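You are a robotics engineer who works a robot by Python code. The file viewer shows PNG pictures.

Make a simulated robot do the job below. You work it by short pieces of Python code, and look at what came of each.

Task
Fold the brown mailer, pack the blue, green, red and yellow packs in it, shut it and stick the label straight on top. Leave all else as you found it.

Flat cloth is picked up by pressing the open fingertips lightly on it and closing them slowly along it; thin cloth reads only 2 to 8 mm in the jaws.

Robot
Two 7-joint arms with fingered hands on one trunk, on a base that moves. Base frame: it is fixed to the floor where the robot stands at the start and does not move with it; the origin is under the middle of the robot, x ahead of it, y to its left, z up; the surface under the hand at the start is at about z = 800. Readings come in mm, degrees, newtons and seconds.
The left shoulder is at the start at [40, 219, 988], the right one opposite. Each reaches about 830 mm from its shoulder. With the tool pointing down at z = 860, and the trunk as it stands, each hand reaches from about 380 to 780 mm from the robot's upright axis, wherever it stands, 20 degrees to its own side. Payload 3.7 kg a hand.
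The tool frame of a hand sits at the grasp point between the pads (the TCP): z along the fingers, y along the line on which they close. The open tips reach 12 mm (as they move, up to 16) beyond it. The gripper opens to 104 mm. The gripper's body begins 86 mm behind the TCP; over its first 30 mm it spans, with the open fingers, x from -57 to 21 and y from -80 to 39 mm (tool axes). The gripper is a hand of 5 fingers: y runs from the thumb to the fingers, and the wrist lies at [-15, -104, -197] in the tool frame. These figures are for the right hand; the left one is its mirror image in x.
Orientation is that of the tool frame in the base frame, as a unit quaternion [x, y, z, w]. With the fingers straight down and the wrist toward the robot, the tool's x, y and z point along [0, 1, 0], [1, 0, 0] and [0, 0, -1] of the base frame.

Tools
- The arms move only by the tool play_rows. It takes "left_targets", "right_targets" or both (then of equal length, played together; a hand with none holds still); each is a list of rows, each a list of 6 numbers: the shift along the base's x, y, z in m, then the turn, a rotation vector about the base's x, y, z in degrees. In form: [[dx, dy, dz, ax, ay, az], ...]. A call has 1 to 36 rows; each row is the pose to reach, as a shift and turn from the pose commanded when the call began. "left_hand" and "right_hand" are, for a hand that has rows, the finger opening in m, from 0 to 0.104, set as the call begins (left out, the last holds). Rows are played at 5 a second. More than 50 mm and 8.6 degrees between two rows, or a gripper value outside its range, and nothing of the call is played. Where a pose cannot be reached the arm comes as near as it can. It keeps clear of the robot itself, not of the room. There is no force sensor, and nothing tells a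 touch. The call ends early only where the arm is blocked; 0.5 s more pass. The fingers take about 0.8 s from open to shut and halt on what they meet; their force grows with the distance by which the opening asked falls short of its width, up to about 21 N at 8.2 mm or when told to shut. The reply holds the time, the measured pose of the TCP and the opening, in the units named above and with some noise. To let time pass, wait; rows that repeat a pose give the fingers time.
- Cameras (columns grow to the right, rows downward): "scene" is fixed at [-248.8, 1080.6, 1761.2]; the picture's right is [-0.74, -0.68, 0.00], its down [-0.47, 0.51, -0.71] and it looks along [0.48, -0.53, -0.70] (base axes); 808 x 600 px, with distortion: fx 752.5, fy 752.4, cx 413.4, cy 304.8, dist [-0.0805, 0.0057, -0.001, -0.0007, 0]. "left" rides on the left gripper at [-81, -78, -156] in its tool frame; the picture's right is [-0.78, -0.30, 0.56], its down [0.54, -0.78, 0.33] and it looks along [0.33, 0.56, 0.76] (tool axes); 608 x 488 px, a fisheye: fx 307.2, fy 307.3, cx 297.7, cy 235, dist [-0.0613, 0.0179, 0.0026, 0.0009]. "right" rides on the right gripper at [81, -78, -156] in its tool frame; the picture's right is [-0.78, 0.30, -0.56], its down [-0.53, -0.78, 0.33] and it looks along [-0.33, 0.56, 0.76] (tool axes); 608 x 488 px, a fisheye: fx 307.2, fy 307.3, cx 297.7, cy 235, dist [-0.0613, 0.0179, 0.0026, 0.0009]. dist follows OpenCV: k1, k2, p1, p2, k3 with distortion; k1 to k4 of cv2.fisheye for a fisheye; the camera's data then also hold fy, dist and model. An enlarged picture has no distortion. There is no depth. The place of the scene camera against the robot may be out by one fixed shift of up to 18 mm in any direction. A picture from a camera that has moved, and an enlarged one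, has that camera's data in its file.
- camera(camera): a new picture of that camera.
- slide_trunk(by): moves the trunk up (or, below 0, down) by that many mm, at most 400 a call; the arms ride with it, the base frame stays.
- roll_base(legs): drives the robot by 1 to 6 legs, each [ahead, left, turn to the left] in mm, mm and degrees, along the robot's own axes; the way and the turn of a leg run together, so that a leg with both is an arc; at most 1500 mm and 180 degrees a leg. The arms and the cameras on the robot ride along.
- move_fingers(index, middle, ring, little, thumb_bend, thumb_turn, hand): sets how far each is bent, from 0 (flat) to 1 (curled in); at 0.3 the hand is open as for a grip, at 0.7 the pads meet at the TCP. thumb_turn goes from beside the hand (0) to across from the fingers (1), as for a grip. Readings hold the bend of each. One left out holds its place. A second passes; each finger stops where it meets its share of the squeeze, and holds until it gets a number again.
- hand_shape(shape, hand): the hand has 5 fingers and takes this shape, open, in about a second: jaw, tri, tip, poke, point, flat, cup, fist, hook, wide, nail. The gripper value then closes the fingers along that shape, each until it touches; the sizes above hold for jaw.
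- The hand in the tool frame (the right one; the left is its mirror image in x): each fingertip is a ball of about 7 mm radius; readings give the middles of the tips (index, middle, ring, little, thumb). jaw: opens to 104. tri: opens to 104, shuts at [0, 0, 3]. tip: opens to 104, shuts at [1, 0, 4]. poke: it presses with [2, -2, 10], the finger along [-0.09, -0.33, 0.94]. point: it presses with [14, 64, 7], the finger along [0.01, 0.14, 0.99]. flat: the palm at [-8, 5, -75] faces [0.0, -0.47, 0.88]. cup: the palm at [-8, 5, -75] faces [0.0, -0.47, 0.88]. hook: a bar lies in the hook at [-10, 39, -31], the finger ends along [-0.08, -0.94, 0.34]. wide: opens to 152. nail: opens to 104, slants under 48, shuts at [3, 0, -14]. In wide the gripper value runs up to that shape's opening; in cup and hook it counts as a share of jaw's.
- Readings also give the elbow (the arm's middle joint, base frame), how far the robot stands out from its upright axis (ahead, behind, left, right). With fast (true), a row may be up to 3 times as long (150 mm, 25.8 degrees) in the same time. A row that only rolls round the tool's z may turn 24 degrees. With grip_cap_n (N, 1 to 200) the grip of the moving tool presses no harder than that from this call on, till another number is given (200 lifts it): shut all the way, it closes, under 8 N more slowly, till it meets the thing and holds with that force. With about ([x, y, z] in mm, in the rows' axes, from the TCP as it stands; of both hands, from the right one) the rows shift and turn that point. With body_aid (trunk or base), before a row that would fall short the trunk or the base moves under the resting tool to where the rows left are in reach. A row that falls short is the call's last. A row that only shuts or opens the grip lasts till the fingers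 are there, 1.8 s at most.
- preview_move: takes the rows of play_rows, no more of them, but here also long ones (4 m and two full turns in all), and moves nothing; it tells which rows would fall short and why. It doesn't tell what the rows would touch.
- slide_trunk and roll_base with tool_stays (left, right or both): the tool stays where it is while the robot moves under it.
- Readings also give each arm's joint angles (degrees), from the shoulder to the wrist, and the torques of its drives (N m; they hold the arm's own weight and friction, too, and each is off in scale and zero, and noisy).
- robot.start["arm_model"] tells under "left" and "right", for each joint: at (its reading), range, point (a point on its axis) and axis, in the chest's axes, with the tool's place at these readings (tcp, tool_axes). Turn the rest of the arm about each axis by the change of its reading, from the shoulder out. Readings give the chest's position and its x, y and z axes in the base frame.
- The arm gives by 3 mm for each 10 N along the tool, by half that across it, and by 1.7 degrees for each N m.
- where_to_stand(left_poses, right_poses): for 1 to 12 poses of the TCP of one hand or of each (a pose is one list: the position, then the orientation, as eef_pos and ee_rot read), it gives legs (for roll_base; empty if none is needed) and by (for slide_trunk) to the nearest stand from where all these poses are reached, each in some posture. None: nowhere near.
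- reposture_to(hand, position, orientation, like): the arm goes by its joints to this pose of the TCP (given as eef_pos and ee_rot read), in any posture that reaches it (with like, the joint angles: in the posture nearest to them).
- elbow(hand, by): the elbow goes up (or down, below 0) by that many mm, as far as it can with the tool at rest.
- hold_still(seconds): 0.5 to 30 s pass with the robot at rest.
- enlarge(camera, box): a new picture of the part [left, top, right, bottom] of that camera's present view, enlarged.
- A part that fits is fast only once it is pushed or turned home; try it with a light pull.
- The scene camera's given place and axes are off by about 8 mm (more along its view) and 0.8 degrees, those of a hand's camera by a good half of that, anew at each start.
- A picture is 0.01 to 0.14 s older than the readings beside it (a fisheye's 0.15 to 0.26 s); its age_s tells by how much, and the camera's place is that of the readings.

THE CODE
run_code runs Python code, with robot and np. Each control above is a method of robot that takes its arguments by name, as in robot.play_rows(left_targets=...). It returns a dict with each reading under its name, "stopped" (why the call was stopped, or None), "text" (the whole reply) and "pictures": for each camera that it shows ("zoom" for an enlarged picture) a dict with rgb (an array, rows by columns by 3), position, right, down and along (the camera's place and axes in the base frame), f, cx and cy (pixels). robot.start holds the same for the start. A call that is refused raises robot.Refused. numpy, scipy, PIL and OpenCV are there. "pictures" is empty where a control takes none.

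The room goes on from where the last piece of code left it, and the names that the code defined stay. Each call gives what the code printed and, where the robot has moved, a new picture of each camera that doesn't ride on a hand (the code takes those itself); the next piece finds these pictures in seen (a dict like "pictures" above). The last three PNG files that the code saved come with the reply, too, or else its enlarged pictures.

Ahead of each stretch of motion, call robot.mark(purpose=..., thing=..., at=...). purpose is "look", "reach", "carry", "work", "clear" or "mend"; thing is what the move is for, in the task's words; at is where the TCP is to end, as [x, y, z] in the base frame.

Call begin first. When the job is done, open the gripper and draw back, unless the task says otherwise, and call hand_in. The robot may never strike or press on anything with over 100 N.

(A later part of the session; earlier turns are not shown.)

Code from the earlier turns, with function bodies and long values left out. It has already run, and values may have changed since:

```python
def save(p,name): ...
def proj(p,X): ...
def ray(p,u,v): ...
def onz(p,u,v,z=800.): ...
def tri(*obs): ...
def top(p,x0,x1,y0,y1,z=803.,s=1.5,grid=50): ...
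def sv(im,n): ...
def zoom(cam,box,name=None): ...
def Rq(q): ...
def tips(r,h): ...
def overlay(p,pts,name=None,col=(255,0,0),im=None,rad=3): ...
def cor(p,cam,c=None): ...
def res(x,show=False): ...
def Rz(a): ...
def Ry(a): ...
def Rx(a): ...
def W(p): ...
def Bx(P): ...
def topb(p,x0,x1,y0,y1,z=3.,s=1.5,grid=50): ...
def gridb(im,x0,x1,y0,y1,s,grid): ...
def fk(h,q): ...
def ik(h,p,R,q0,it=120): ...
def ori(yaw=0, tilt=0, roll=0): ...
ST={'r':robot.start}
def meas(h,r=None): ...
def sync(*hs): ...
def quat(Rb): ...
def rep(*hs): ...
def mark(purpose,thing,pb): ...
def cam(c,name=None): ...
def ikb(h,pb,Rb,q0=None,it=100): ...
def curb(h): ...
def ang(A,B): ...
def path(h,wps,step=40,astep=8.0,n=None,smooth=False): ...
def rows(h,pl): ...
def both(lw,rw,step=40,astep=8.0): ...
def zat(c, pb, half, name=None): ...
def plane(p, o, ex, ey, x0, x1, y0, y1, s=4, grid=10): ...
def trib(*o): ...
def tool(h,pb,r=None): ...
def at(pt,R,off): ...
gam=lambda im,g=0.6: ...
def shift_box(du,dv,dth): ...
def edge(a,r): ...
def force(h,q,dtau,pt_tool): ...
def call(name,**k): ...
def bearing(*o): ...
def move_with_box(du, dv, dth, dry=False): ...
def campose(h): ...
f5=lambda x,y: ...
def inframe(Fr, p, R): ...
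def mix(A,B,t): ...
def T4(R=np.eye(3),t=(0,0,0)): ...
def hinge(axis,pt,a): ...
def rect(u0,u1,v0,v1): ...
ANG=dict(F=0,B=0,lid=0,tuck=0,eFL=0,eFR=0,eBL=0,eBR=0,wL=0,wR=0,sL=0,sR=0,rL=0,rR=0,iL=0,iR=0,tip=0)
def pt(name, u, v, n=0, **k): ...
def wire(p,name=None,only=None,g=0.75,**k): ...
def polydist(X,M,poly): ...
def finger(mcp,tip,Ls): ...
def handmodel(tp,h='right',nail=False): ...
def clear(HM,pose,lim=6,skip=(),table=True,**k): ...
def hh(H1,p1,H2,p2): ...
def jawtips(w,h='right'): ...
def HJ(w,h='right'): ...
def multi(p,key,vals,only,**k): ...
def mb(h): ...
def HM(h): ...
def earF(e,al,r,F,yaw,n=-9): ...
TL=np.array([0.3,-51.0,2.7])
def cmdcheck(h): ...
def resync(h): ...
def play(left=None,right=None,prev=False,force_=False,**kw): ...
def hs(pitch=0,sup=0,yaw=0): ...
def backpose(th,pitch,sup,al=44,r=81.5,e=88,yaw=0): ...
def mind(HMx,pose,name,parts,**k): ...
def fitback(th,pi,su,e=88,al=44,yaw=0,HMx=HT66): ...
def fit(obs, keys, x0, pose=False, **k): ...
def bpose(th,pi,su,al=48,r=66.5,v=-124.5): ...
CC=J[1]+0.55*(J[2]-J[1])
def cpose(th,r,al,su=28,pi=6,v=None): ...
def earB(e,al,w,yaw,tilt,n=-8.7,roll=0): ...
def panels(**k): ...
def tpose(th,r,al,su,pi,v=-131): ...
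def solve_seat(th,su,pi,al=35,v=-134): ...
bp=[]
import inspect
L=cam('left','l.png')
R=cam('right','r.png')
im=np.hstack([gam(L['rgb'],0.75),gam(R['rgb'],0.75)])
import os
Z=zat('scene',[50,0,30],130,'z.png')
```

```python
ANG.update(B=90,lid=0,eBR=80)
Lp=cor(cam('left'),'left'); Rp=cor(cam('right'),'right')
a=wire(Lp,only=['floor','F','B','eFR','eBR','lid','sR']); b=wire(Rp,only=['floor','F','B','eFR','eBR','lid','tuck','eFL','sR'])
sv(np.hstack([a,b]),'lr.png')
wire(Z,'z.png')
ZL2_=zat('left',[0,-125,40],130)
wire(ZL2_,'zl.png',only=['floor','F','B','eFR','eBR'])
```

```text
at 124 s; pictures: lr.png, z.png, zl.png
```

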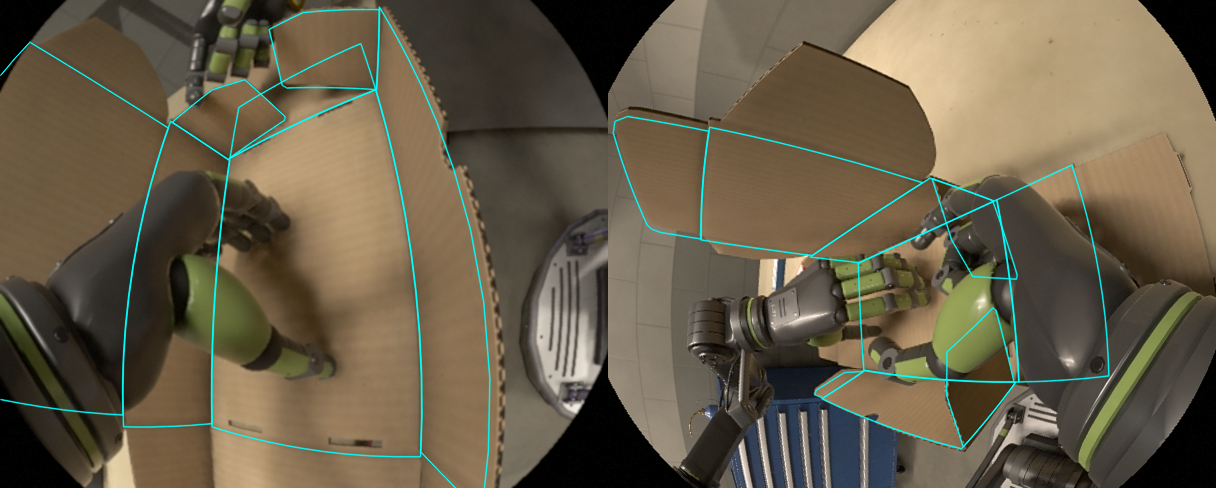

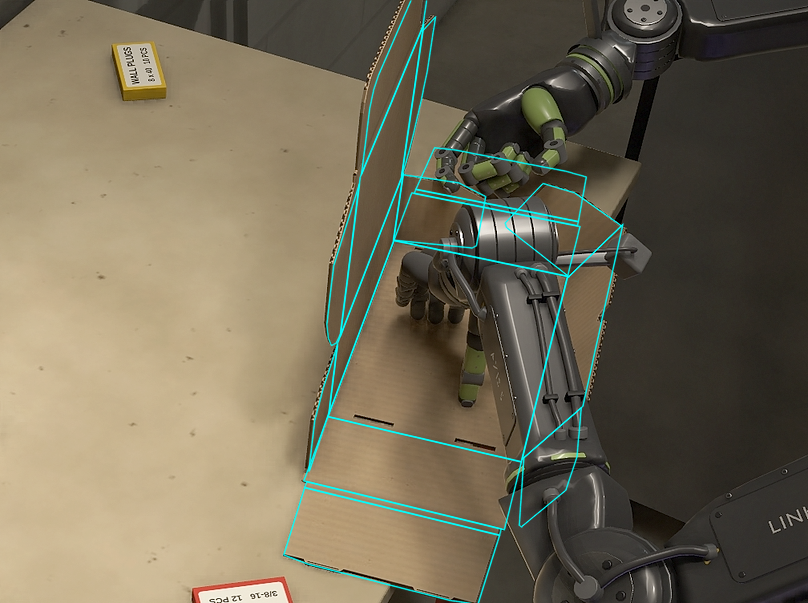

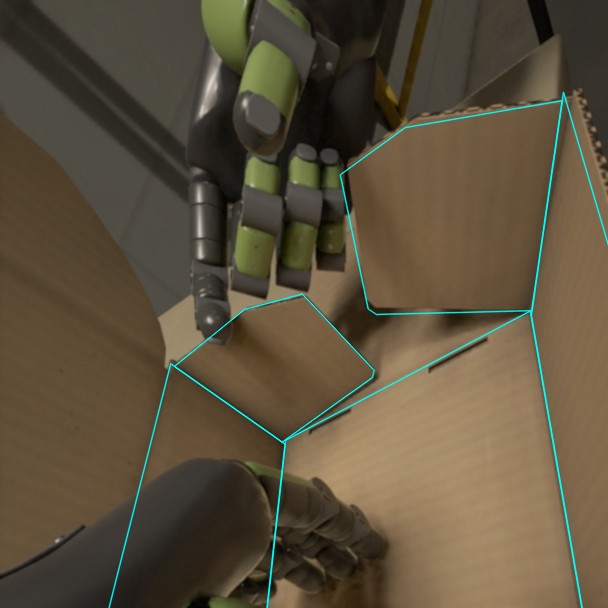

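```python
ANG.update(F=62,eBR=79)
p,R=curb('right'); c0=p+R@CC; print(c0)
tp=np.array(ST['r']['right_fingertips'])
for th_tip in ([0,-60,2],[0,-73,-4],[0,-45,2]):
    t2=tp.copy(); t2[4]=th_tip; Hm=handmodel(t2)
    for su in (10,5,0):
        for yaw in (0,-5):
            pose=at(c0,hs(4,su,yaw),CC)
            n,A=Hm; X=pose[0]+A[:,:3]@pose[1].T; T=X[np.isin(n,['th2','th3'])]; k=np.argmin(abs(T[:,1]+128))
            print(th_tip,su,yaw,'tip',T[-1].round(),'cross',T[k].round(),clear(Hm,pose,lim=8,table=False),'|',clear(Hm,pose,lim=8,table=False,F=90,skip=('eBR',)))
```

```text
[  44.5        -134.           82.44845924]
[0, -60, 2] 10 0 tip [ -63. -109.   96.] cross [ -60. -126.   97.] ['eFR-th2 -2', 'eFR-th3 -0', 'eBR-idx2 -3', 'eBR-idx3 -1', 'eBR-mid1 3', 'eBR-mid2 4', 'eBR-ring1 5', 'eBR-ring2 5'] | []
[0, -60, 2] 10 -5 tip [ -61. -100.   96.] cross [ -56. -129.   98.] ['eFR-th2 -2', 'eFR-th3 4', 'eBR-idx2 -4', 'eBR-idx3 -1', 'eBR-mid1 2', 'eBR-mid2 2', 'eBR-ring1 3', 'eBR-ring2 2'] | ['eFR-ring2 5', 'eFR-ring3 7']
[0, -60, 2] 5 0 tip [ -64. -109.   87.] cross [ -61. -126.   88.] ['eFR-th2 -10', 'eFR-th3 -8', 'eBR-idx2 -3', 'eBR-idx3 -1', 'eBR-mid1 3', 'eBR-mid2 3', 'eBR-mid3 8', 'eBR-ring1 6', 'eBR-ring2 5'] | ['eFR-th2 3', 'eFR-th3 3']
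[0, -60, 2] 5 -5 tip [ -61. -100.   87.] cross [ -57. -129.   89.] ['eFR-th2 -9', 'eFR-th3 1', 'eBR-idx2 -3', 'eBR-idx3 -1', 'eBR-mid1 2', 'eBR-mid2 1', 'eBR-mid3 7', 'eBR-ring1 3', 'eBR-ring2 2'] | ['eFR-mid2 6', 'eFR-mid3 7', 'eFR-ring2 5', 'eFR-ring3 7', 'eFR-th2 2', 'eFR-th3 4']
[0, -60, 2] 0 0 tip [ -64. -109.   77.] cross [ -61. -126.   79.] ['eFR-th2 -10', 'eFR-th3 -9', 'eBR-idx2 -3', 'eBR-idx3 -0', 'eBR-mid1 4', 'eBR-mid2 2', 'eBR-mid3 5', 'eBR-ring1 6', 'eBR-ring2 5'] | ['F-th3 7', 'eFR-mid2 7', 'eFR-mid3 8', 'eFR-th2 -4', 'eFR-th3 -6']
[0, -60, 2] 0 -5 tip [ -61. -100.   77.] cross [ -57. -129.   80.] ['eFR-th2 -9', 'eFR-th3 0', 'eBR-idx2 -3', 'eBR-idx3 -1', 'eBR-mid1 2', 'eBR-mid2 -0', 'eBR-mid3 3', 'eBR-ring1 4', 'eBR-ring2 2', 'eBR-ring3 8'] | ['eFR-mid2 4', 'eFR-mid3 5', 'eFR-ring2 5', 'eFR-ring3 6', 'eFR-th2 -7', 'eFR-th3 -3']
[0, -73, -4] 10 0 tip [ -76. -115.   99.] cross [ -71. -127.   99.] ['eFR-th2 1', 'eFR-th3 2', 'eBR-idx2 -3', 'eBR-idx3 -1', 'eBR-mid1 3', 'eBR-mid2 4', 'eBR-ring1 5', 'eBR-ring2 5'] | []
[0, -73, -4] 10 -5 tip [ -74. -104.   99.] cross [ -66. -129.   99.] ['eFR-th2 0', 'eFR-th3 3', 'eBR-idx2 -4', 'eBR-idx3 -1', 'eBR-mid1 2', 'eBR-mid2 2', 'eBR-ring1 3', 'eBR-ring2 2'] | ['eFR-ring2 5', 'eFR-ring3 7']
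[0, -73, -4] 5 0 tip [ -77. -115.   88.] cross [ -72. -127.   89.] ['eFR-th2 -5', 'eFR-th3 -7', 'eBR-idx2 -3', 'eBR-idx3 -1', 'eBR-mid1 3', 'eBR-mid2 3', 'eBR-mid3 8', 'eBR-ring1 6', 'eBR-ring2 5'] | ['F-th3 1', 'eFR-th2 7', 'eFR-th3 3']
[0, -73, -4] 5 -5 tip [ -75. -104.   88.] cross [ -67. -129.   90.] ['eFR-th2 -9', 'eFR-th3 -4', 'eBR-idx2 -3', 'eBR-idx3 -1', 'eBR-mid1 2', 'eBR-mid2 1', 'eBR-mid3 7', 'eBR-ring1 3', 'eBR-ring2 2'] | ['F-th2 5', 'F-th3 2', 'eFR-mid2 6', 'eFR-mid3 7', 'eFR-ring2 5', 'eFR-ring3 7', 'eFR-th2 3', 'eFR-th3 4']
[0, -73, -4] 0 0 tip [ -77. -115.   78.] cross [ -72. -127.   79.] ['eFR-th2 -4', 'eFR-th3 -7', 'eBR-idx2 -3', 'eBR-idx3 -0', 'eBR-mid1 4', 'eBR-mid2 2', 'eBR-mid3 5', 'eBR-ring1 6', 'eBR-ring2 5'] | ['F-th2 6', 'F-th3 -6', 'eFR-mid2 7', 'eFR-mid3 8', 'eFR-th2 1', 'eFR-th3 -7']
[0, -73, -4] 0 -5 tip [ -75. -104.   78.] cross [ -67. -129.   80.] ['eFR-th2 -10', 'eFR-th3 -5', 'eBR-idx2 -3', 'eBR-idx3 -1', 'eBR-mid1 2', 'eBR-mid2 -0', 'eBR-mid3 3', 'eBR-ring1 4', 'eBR-ring2 2', 'eBR-ring3 8'] | ['F-th2 1', 'F-th3 -4', 'eFR-mid2 4', 'eFR-mid3 5', 'eFR-ring2 5', 'eFR-ring3 6', 'eFR-th2 -7', 'eFR-th3 -5']
[0, -45, 2] 10 0 tip [ -48. -109.   94.] cross [ -52. -126.   96.] ['eFR-th2 -3', 'eFR-th3 -2', 'eBR-idx2 -3', 'eBR-idx3 -1', 'eBR-mid1 3', 'eBR-mid2 4', 'eBR-ring1 5', 'eBR-ring2 5'] | []
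[0, -45, 2] 10 -5 tip [ -46. -101.   94.] cross [ -52. -127.   97.] ['eFR-th2 -3', 'eFR-th3 3', 'eBR-idx2 -4', 'eBR-idx3 -1', 'eBR-mid1 2', 'eBR-mid2 2', 'eBR-ring1 3', 'eBR-ring2 2'] | ['eFR-ring2 5', 'eFR-ring3 7']
[0, -45, 2] 5 0 tip [ -49. -109.   85.] cross [ -53. -126.   87.] ['eFR-th2 -10', 'eFR-th3 -8', 'eBR-idx2 -3', 'eBR-idx3 -1', 'eBR-mid1 3', 'eBR-mid2 3', 'eBR-mid3 8', 'eBR-ring1 6', 'eBR-ring2 5'] | ['eFR-th2 3', 'eFR-th3 3']
[0, -45, 2] 5 -5 tip [ -46. -101.   85.] cross [ -53. -127.   88.] ['eFR-th2 -10', 'eFR-th3 0', 'eBR-idx2 -3', 'eBR-idx3 -1', 'eBR-mid1 2', 'eBR-mid2 1', 'eBR-mid3 7', 'eBR-ring1 3', 'eBR-ring2 2'] | ['eFR-mid2 6', 'eFR-mid3 7', 'eFR-ring2 5', 'eFR-ring3 7', 'eFR-th2 2', 'eFR-th3 4']
[0, -45, 2] 0 0 tip [ -49. -109.   77.] cross [ -53. -126.   79.] ['eFR-th2 -10', 'eFR-th3 -9', 'eBR-idx2 -3', 'eBR-idx3 -0', 'eBR-mid1 4', 'eBR-mid2 2', 'eBR-mid3 5', 'eBR-ring1 6', 'eBR-ring2 5'] | ['eFR-mid2 7', 'eFR-mid3 8', 'eFR-th2 -4', 'eFR-th3 -5']
[0, -45, 2] 0 -5 tip [ -46. -101.   77.] cross [ -53. -127.   80.] ['eFR-th2 -10', 'eFR-th3 -0', 'eBR-idx2 -3', 'eBR-idx3 -1', 'eBR-mid1 2', 'eBR-mid2 -0', 'eBR-mid3 3', 'eBR-ring1 4', 'eBR-ring2 2', 'eBR-ring3 8'] | ['eFR-mid2 4', 'eFR-mid3 5', 'eFR-ring2 5', 'eFR-ring3 6', 'eFR-th2 -6', 'eFR-th3 -3']
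at 124 s; pictures: none, as the robot has not moved
```

```python
mark('reach','brown mailer: right front ear',at(c0,hs(4,4,0),CC)[0])
r=call('move_fingers',hand='right',thumb_bend=0.19)
rep('right'); print(r['right_fingertips'])
ZL2_=zat('left',[0,-125,60],130,'zl.png')
Rp=cor(cam('right','r.png'),'right')
```

```text
t 125.1 stopped None
right [  -2.8 -110.2  102. ]  err [-2.2  0.7  1.3] [ 0.  -0.7  0.4] w 90.5 fingers bend [0.47, 0.93, 0.95, 0.96, 0.26, 1.0]
   tips [[32.2, -110.3, 84.2], [-9.0, -158.9, 98.1], [-19.3, -165.7, 87.0], [-24.0, -173.9, 77.2], [-70.6, -116.5, 110.5]]
   q [53.1, 50.8, -69.4, 86.0, 140.2, -36.9, 28.5] tau [10.16, 3.6, 3.88, 0.86, 0.2, -0.17, -0.03] elbow [-370. -395.  210.]
[[0.2, 39.3, -0.4], [-9.8, -4.0, -48.1], [-24.8, -8.1, -53.8], [-36.3, -7.8, -61.2], [-23.9, -64.2, -4.2]]
at 125 s; pictures: scene, zl.png, r.png
```

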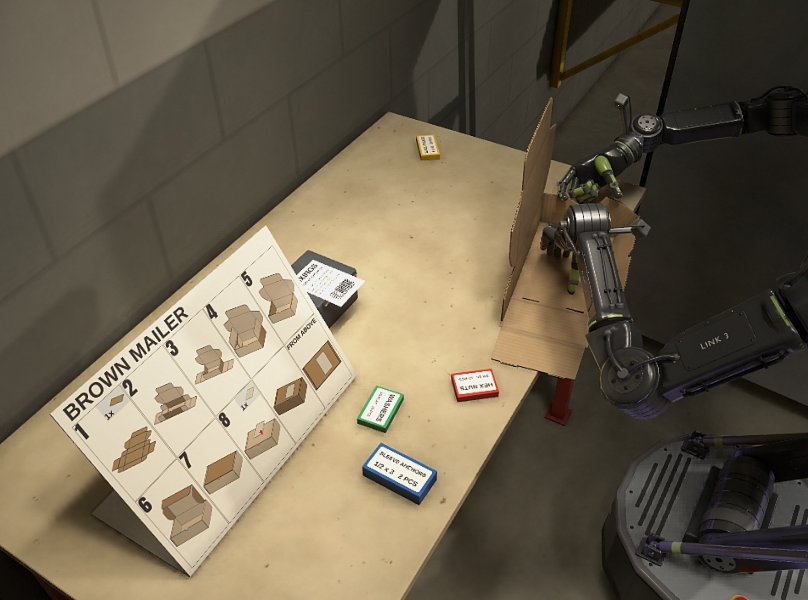

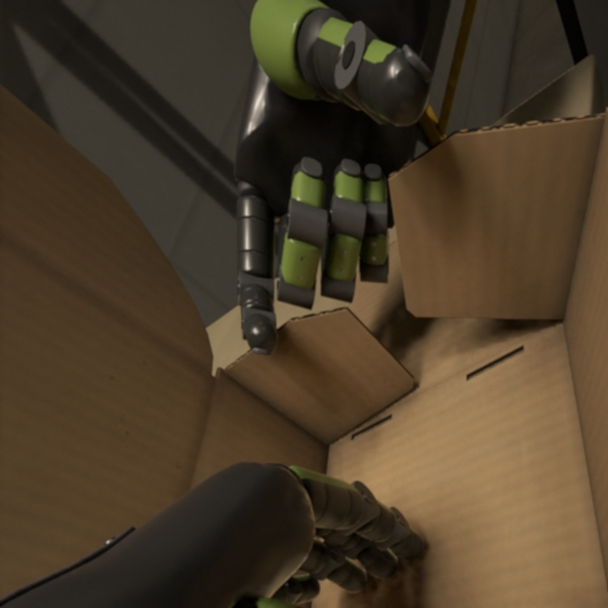

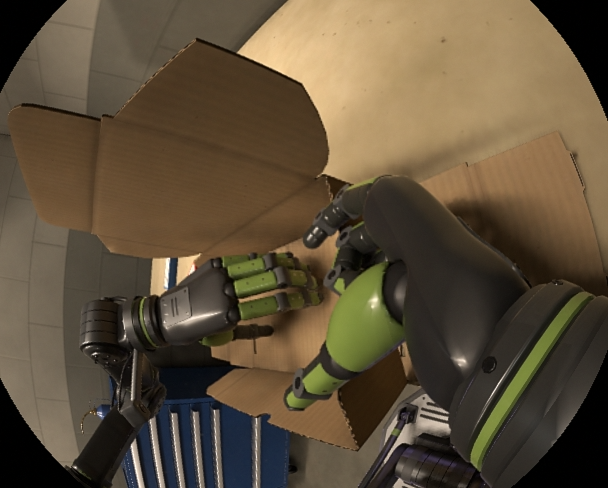

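```python
HL86=HJ(86,'left')
def th_at(p,yaw,tilt=0,roll=0): return at(p,ori(yaw,tilt,roll),TL)
lw=[((-15,22,55),ori(-66)), th_at((-85,25,104),-45,6), th_at((-128,-18,92),-25,10), th_at((-131,-30,63),-20,10)]
la=path('left',lw,smooth=True)
t2=tp.copy(); HRn=handmodel(t2)
for q in la: print(q[0].round(),clear(HL86,q,lim=10),hh(HL86,q,HRn,curb('right')))
lb=[th_at((u,-30,63),-20,10) for u in (-120,-108,-97,-90,-88)]
for q,F in zip(lb,(66,76,84,89,90)): print(q[0].round(),clear(HL86,q,lim=10,F=F),hh(HL86,q,HRn,curb('right')))
play(left=la+lb,prev=True)
```

```text
[-13.  24.  40.] [] idx1-idx3 71
[-18.  20.  65.] [] idx2-idx3 70
[-27.  11.  88.] [] idx1-th3 64
[-39.  -1. 106.] [] idx2-th3 54
[-50. -12. 112.] [] idx2-th3 46
[-63. -21. 111.] [] idx2-th3 39
[-76. -30. 109.] [] idx2-th3 34
[-83. -39. 104.] [] idx2-th3 29
[-84. -47.  75.] ['F-th3 8'] idx1-th3 25
[-73. -47.  75.] ['F-th2 9', 'F-th3 2'] idx1-th3 25
[-61. -47.  75.] ['F-th2 7', 'F-th3 4'] idx1-th3 28
[-50. -47.  75.] ['F-th2 6', 'F-th3 2'] idx1-th3 33
[-43. -47.  75.] ['F-th2 5', 'F-th3 1'] idx1-th3 36
[-41. -47.  75.] ['F-th2 5', 'F-th3 -0'] idx2-idx3 35
every row is in reach
left fingertips at the last pose, as now bent (base frame): [[308.0, -22.0, 879.0], [307.0, -5.0, 879.0], [306.0, 11.0, 883.0], [302.0, 27.0, 898.0], [208.0, -21.0, 862.0]]
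at 125 s; pictures: scene
```

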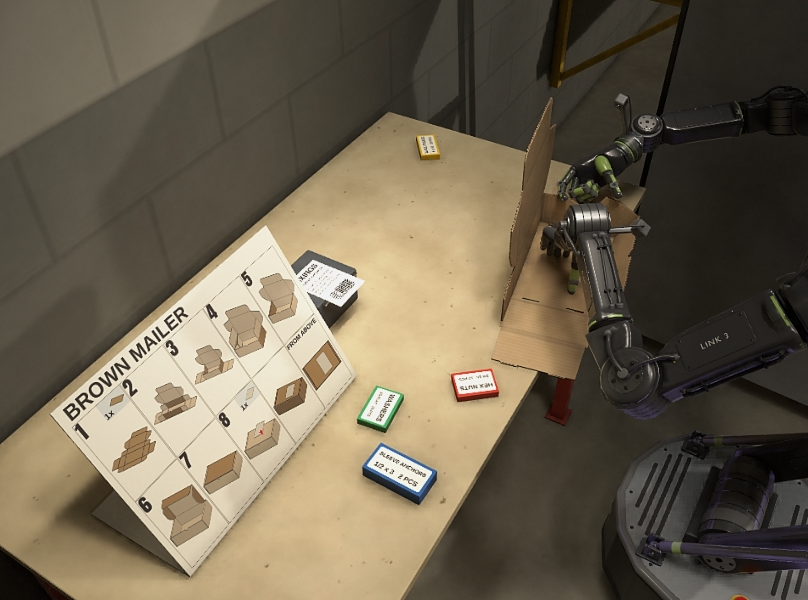

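```python
c1=np.array([45.5,-134,77.5])
mark('work','brown mailer: back wall',at(c1,hs(4,26),CC)[0])
r=play(right=path('right',[at(c1,hs(4,26),CC)],n=2))
r=call('move_fingers',hand='right',thumb_bend=0.36)
rep(); print(r['right_fingertips'])
ZL2_=zat('left',[0,-125,60],130,'zl.png')
Rp=cor(cam('right','r.png'),'right')
```

```text
t 126.0 stopped None
right [  -1.6 -111.2   97.8]  err [-1.4 -0.3  3.6] [ 0.1 -1.2  0.5] w 87.5 fingers bend [0.49, 0.93, 0.95, 0.96, 0.25, 1.0]
   tips [[30.7, -111.2, 82.7], [-7.5, -159.9, 93.6], [-17.3, -166.7, 82.1], [-21.5, -174.9, 72.0], [-69.7, -117.7, 103.4]]
   q [50.8, 50.2, -67.3, 85.2, 141.1, -36.9, 24.5] tau [9.35, 4.77, 3.07, 1.19, -0.24, 0.12, -0.05] elbow [-369. -388.  201.]
t 127.0 stopped None
left [-7.5 24.  13.3]  err [ 2.5 -1.   8.3] [-0.6 -0.7  0. ] w 85.0 jaw bend [0.37, 0.37, 0.37, 0.38, 0.37, 0.98]
   tips [[4.7, -24.7, 9.7], [19.9, -19.5, 9.8], [35.5, -14.2, 13.9], [49.7, -8.2, 29.5], [-25.1, 71.4, 9.4]]
   q [44.5, 26.6, -51.4, 100.4, 53.8, -69.7, -4.3] tau [7.08, 1.97, 0.86, 0.5, -0.24, -0.63, -0.06] elbow [-163.  385.  133.]
right [  -1.2 -111.1   97.9]  err [-1.  -0.2  3.7] [ 0.1 -1.2  0.5] w 72.0 fingers bend [0.49, 0.93, 0.95, 0.96, 0.36, 1.0]
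   tips [[31.1, -111.0, 82.8], [-7.1, -159.8, 93.7], [-16.9, -166.6, 82.2], [-21.1, -174.8, 72.1], [-54.0, -112.8, 100.0]]
   q [50.9, 50.2, -67.3, 85.2, 141.1, -36.9, 24.5] tau [9.44, 4.12, 2.16, 0.49, -0.27, 0.19, 0.09] elbow [-369. -388.  201.]
[[-0.1, 35.7, -0.3], [-9.8, -4.0, -48.1], [-24.8, -8.1, -53.8], [-36.3, -7.8, -61.2], [-20.3, -48.8, 0.2]]
at 127 s; pictures: scene, zl.png, r.png
```

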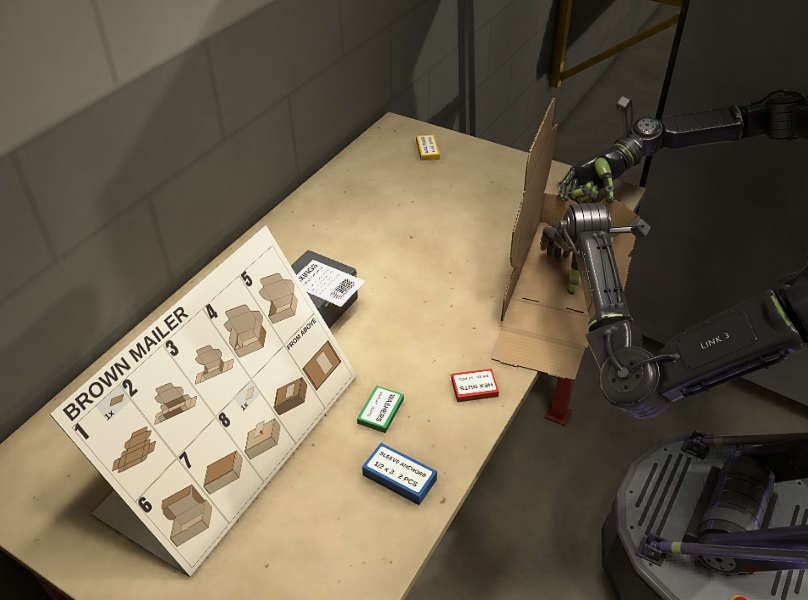

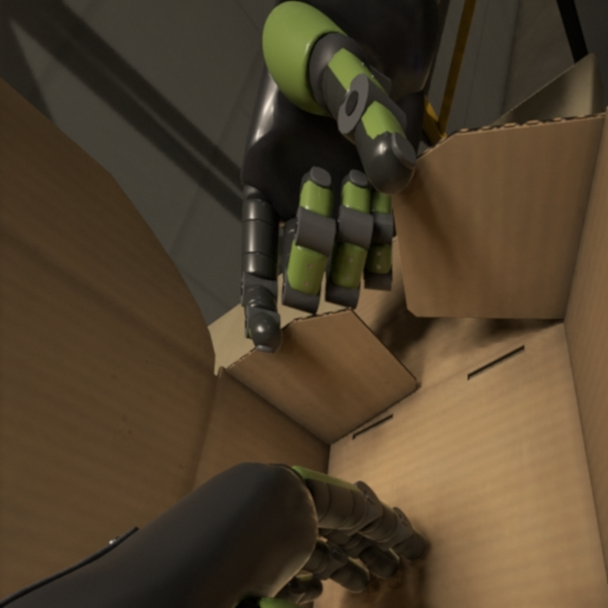

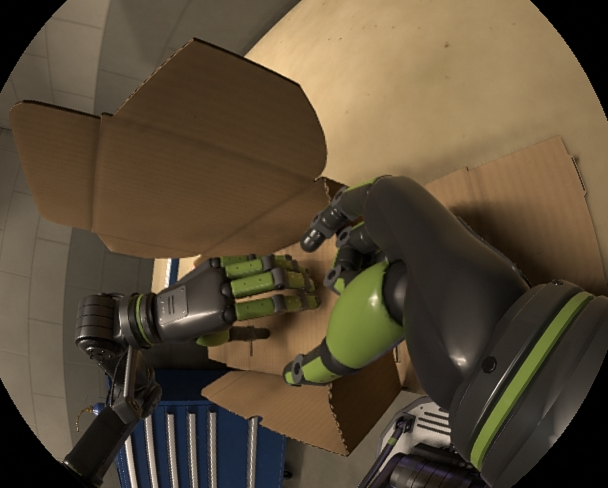

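```python
lw=[((-15,22,55),ori(-66)), th_at((-85,22,104),-43,6), th_at((-128,-26,92),-21,10), th_at((-131,-38,63),-15,10)]
la=path('left',lw,smooth=True)
HRn=HM('right')
print([hh(HL86,q,HRn,mb('right')) for q in la])
mark('reach','brown mailer: front wall',la[-1][0])
r=play(left=la)
Lp=cor(cam('left'),'left'); Rp=cor(cam('right'),'right')
a=wire(Lp,only=['floor','F','B','eFR','eBR','lid','sR']); b=wire(Rp,only=['floor','F','B','eFR','eBR','lid','tuck','eFL','sR'])
sv(np.hstack([a,b]),'lr.png')
Z=zat('scene',[50,0,30],130); wire(Z,'z.png'); rep('right')
```

```text
['idx1-idx3 70', 'idx2-idx3 68', 'idx2-idx3 67', 'idx2-th3 67', 'idx3-th3 59', 'idx3-th3 50', 'idx3-th3 41', 'idx3-th3 35', 'idx2-th3 30']
t 129.7 stopped None
left [-81.1 -51.4  73.4]  err [ 1.9 -0.2 -1.1] [ 0.2 -0.2  0.1] w 87.2 jaw bend [0.37, 0.36, 0.37, 0.38, 0.36, 0.98]
   tips [[-34.4, -69.3, 78.0], [-28.7, -53.6, 78.0], [-25.9, -37.8, 82.1], [-25.1, -22.1, 97.3], [-128.9, -38.9, 61.4]]
   q [46.7, 4.8, -68.4, 114.7, 2.2, -108.3, 67.4] tau [12.52, -3.16, 4.85, 4.04, -0.87, 0.48, 0.01] elbow [-164.  259.  120.]
t 129.7 stopped None
right [  -0.6 -110.9   97.8]  err [-0.4  0.   3.6] [ 0.3 -1.2  0.4] w 71.2 fingers bend [0.5, 0.93, 0.95, 0.96, 0.36, 1.0]
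   tips [[31.1, -110.8, 84.6], [-6.6, -159.6, 93.4], [-16.4, -166.3, 81.9], [-20.7, -174.5, 71.8], [-53.4, -112.5, 99.9]]
   q [50.9, 50.1, -67.3, 85.3, 141.1, -36.8, 24.5] tau [9.54, 4.06, 1.89, 0.3, -0.39, 0.17, 0.13] elbow [-370. -390.  201.]
at 130 s; pictures: scene, lr.png, z.png
```

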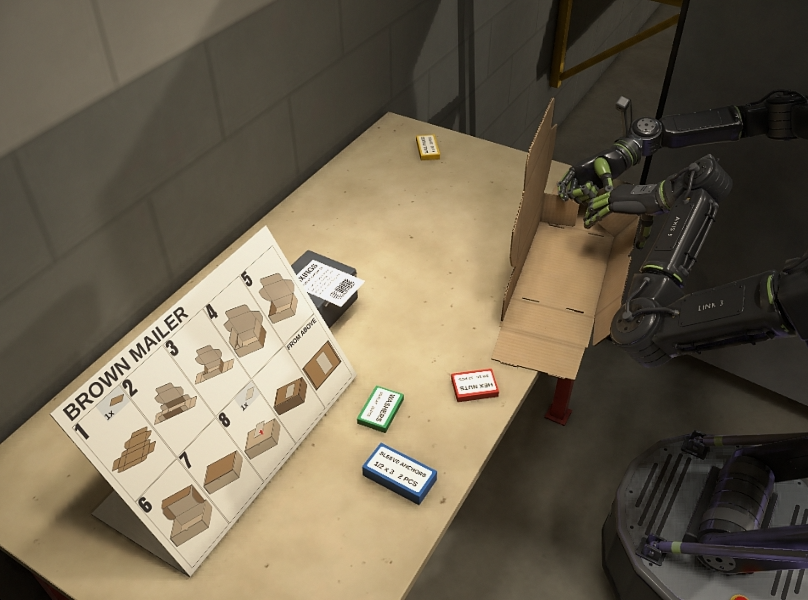

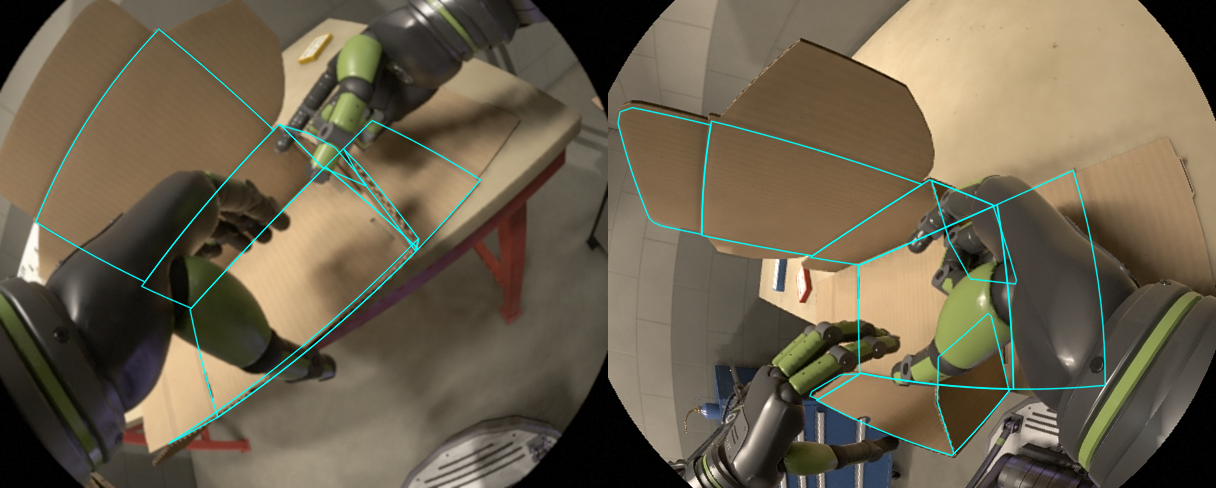

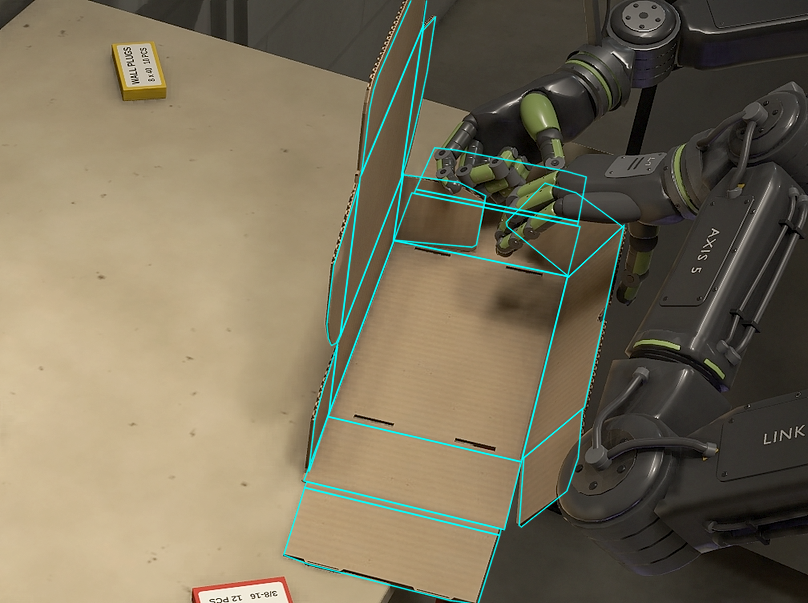

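```python
lb=[th_at((u,-38,63),-15,10) for u in (-120,-108,-97,-90,-88.5)]
mark('work','brown mailer: front wall',lb[-1][0])
r=play(left=lb)
ANG['F']=90
Lp=cor(cam('left'),'left'); Rp=cor(cam('right'),'right')
a=wire(Lp,only=['floor','F','B','eFR','eBR','lid','sR']); b=wire(Rp,only=['floor','F','B','eFR','eBR','lid','tuck','eFL','sR'])
sv(np.hstack([a,b]),'lr.png')
Z=zat('scene',[50,0,30],130); wire(Z,'z.png'); rep('right')
ZL2_=zat('left',[-30,-125,60],100,'zl.png')
```

```text
t 131.2 stopped None
left [-39.9 -50.3  74.1]  err [ 0.6  0.9 -0.4] [ 0.2 -0.2  0.1] w 83.5 jaw bend [0.37, 0.37, 0.37, 0.38, 0.38, 0.98]
   tips [[6.8, -68.2, 78.7], [11.4, -53.2, 78.7], [15.3, -36.7, 82.8], [16.0, -21.0, 98.0], [-88.7, -37.6, 62.2]]
   q [49.0, 6.8, -65.5, 109.2, 5.5, -102.0, 65.0] tau [13.75, -2.51, 4.88, 3.88, -1.23, 0.51, 0.05] elbow [-154.  266.  133.]
t 131.2 stopped None
right [  -0.5 -110.9   97.8]  err [-0.3 -0.   3.6] [ 0.3 -1.2  0.4] w 71.2 fingers bend [0.5, 0.93, 0.95, 0.96, 0.36, 1.0]
   tips [[31.2, -110.8, 84.6], [-6.5, -159.6, 93.4], [-16.3, -166.4, 81.9], [-20.6, -174.5, 71.8], [-53.3, -112.5, 99.9]]
   q [50.7, 50.0, -67.2, 85.1, 141.1, -36.8, 24.4] tau [9.36, 4.15, 1.73, 0.43, -0.42, 0.15, 0.07] elbow [-370. -390.  201.]
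at 131 s; pictures: scene, lr.png, z.png, zl.png
```

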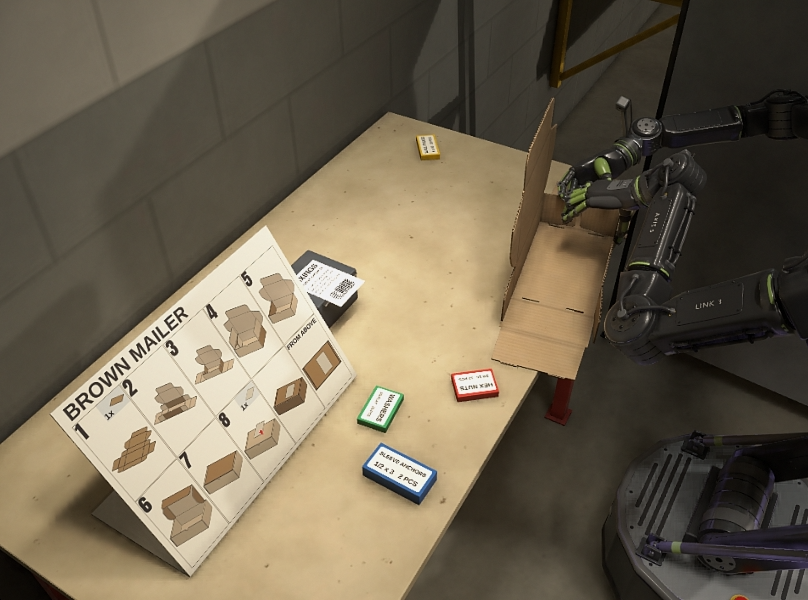

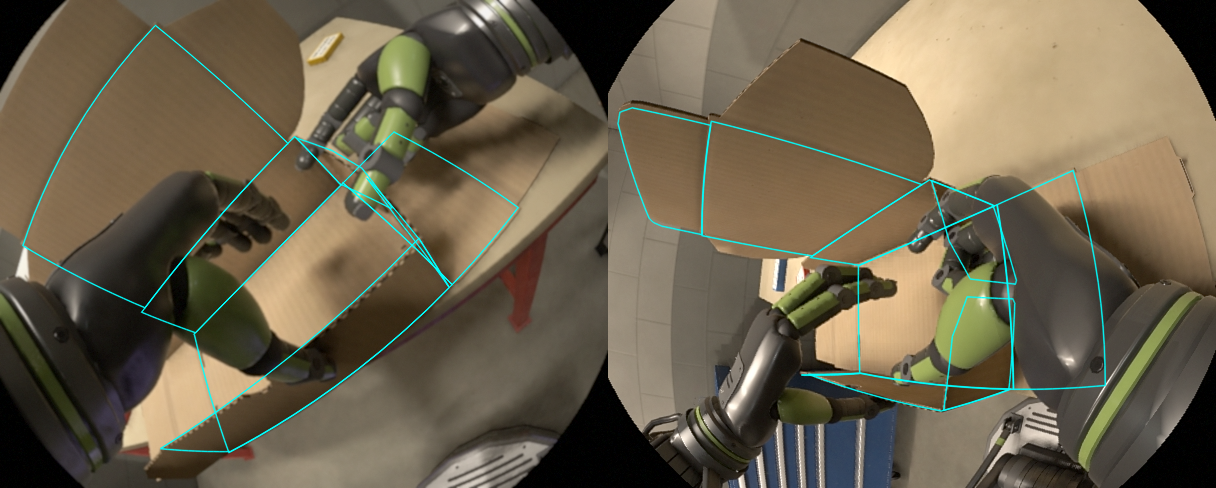

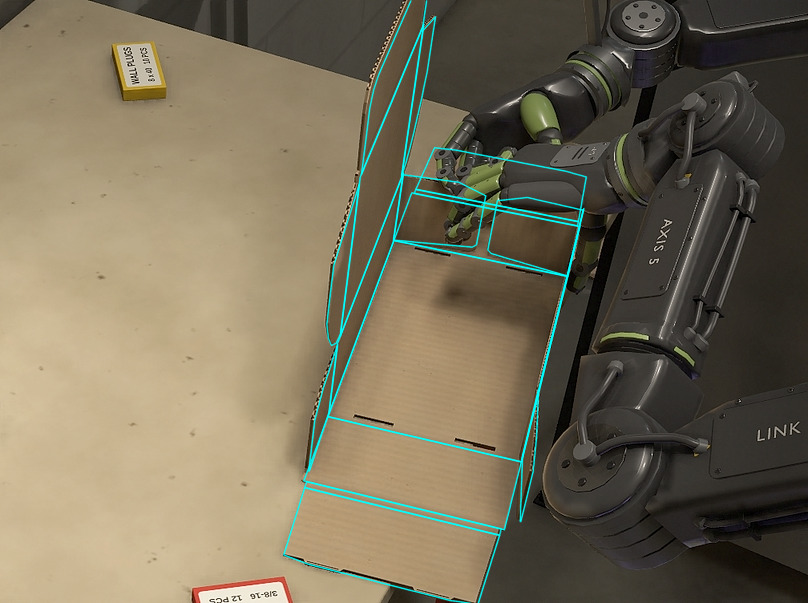

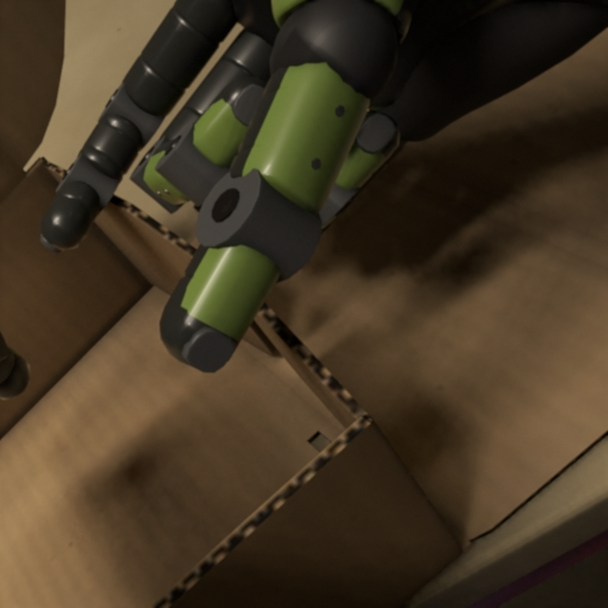

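```python
c2=np.array([45.0,-134,77.0])
q=at(c2,hs(4,10.5),CC)
mark('work','brown mailer: right front ear',q[0])
r=play(right=path('right',[q],n=4))
print(r['right_fingertips'])
Lp=cor(cam('left'),'left'); Rp=cor(cam('right'),'right')
a=wire(Lp,only=['floor','F','B','eFR','eBR','lid','sR']); b=wire(Rp,only=['floor','F','B','eFR','eBR','lid','tuck','eFL','sR'])
sv(np.hstack([a,b]),'lr.png')
ZL2_=zat('left',[-30,-125,60],100,'zl.png')
```

```text
t 132.5 stopped None
right [  -4.3 -111.5   88. ]  err [-0.8 -0.6  7.1] [ 0.2 -0.7  0.5] w 72.6 fingers bend [0.48, 0.93, 0.95, 0.96, 0.37, 1.0]
   tips [[33.3, -111.6, 83.1], [-8.9, -160.2, 82.2], [-15.4, -166.9, 68.5], [-16.9, -175.1, 57.7], [-54.5, -111.7, 79.9]]
   q [37.5, 45.5, -52.1, 82.9, 142.4, -38.5, 3.9] tau [5.85, 5.61, -0.4, 0.05, -1.07, 0.22, -0.25] elbow [-387. -368.  156.]
[[1.6, 37.9, -0.6], [-9.8, -4.0, -48.1], [-24.8, -8.1, -53.8], [-36.3, -7.8, -61.2], [-16.5, -48.0, 1.3]]
at 133 s; pictures: scene, lr.png, zl.png
```

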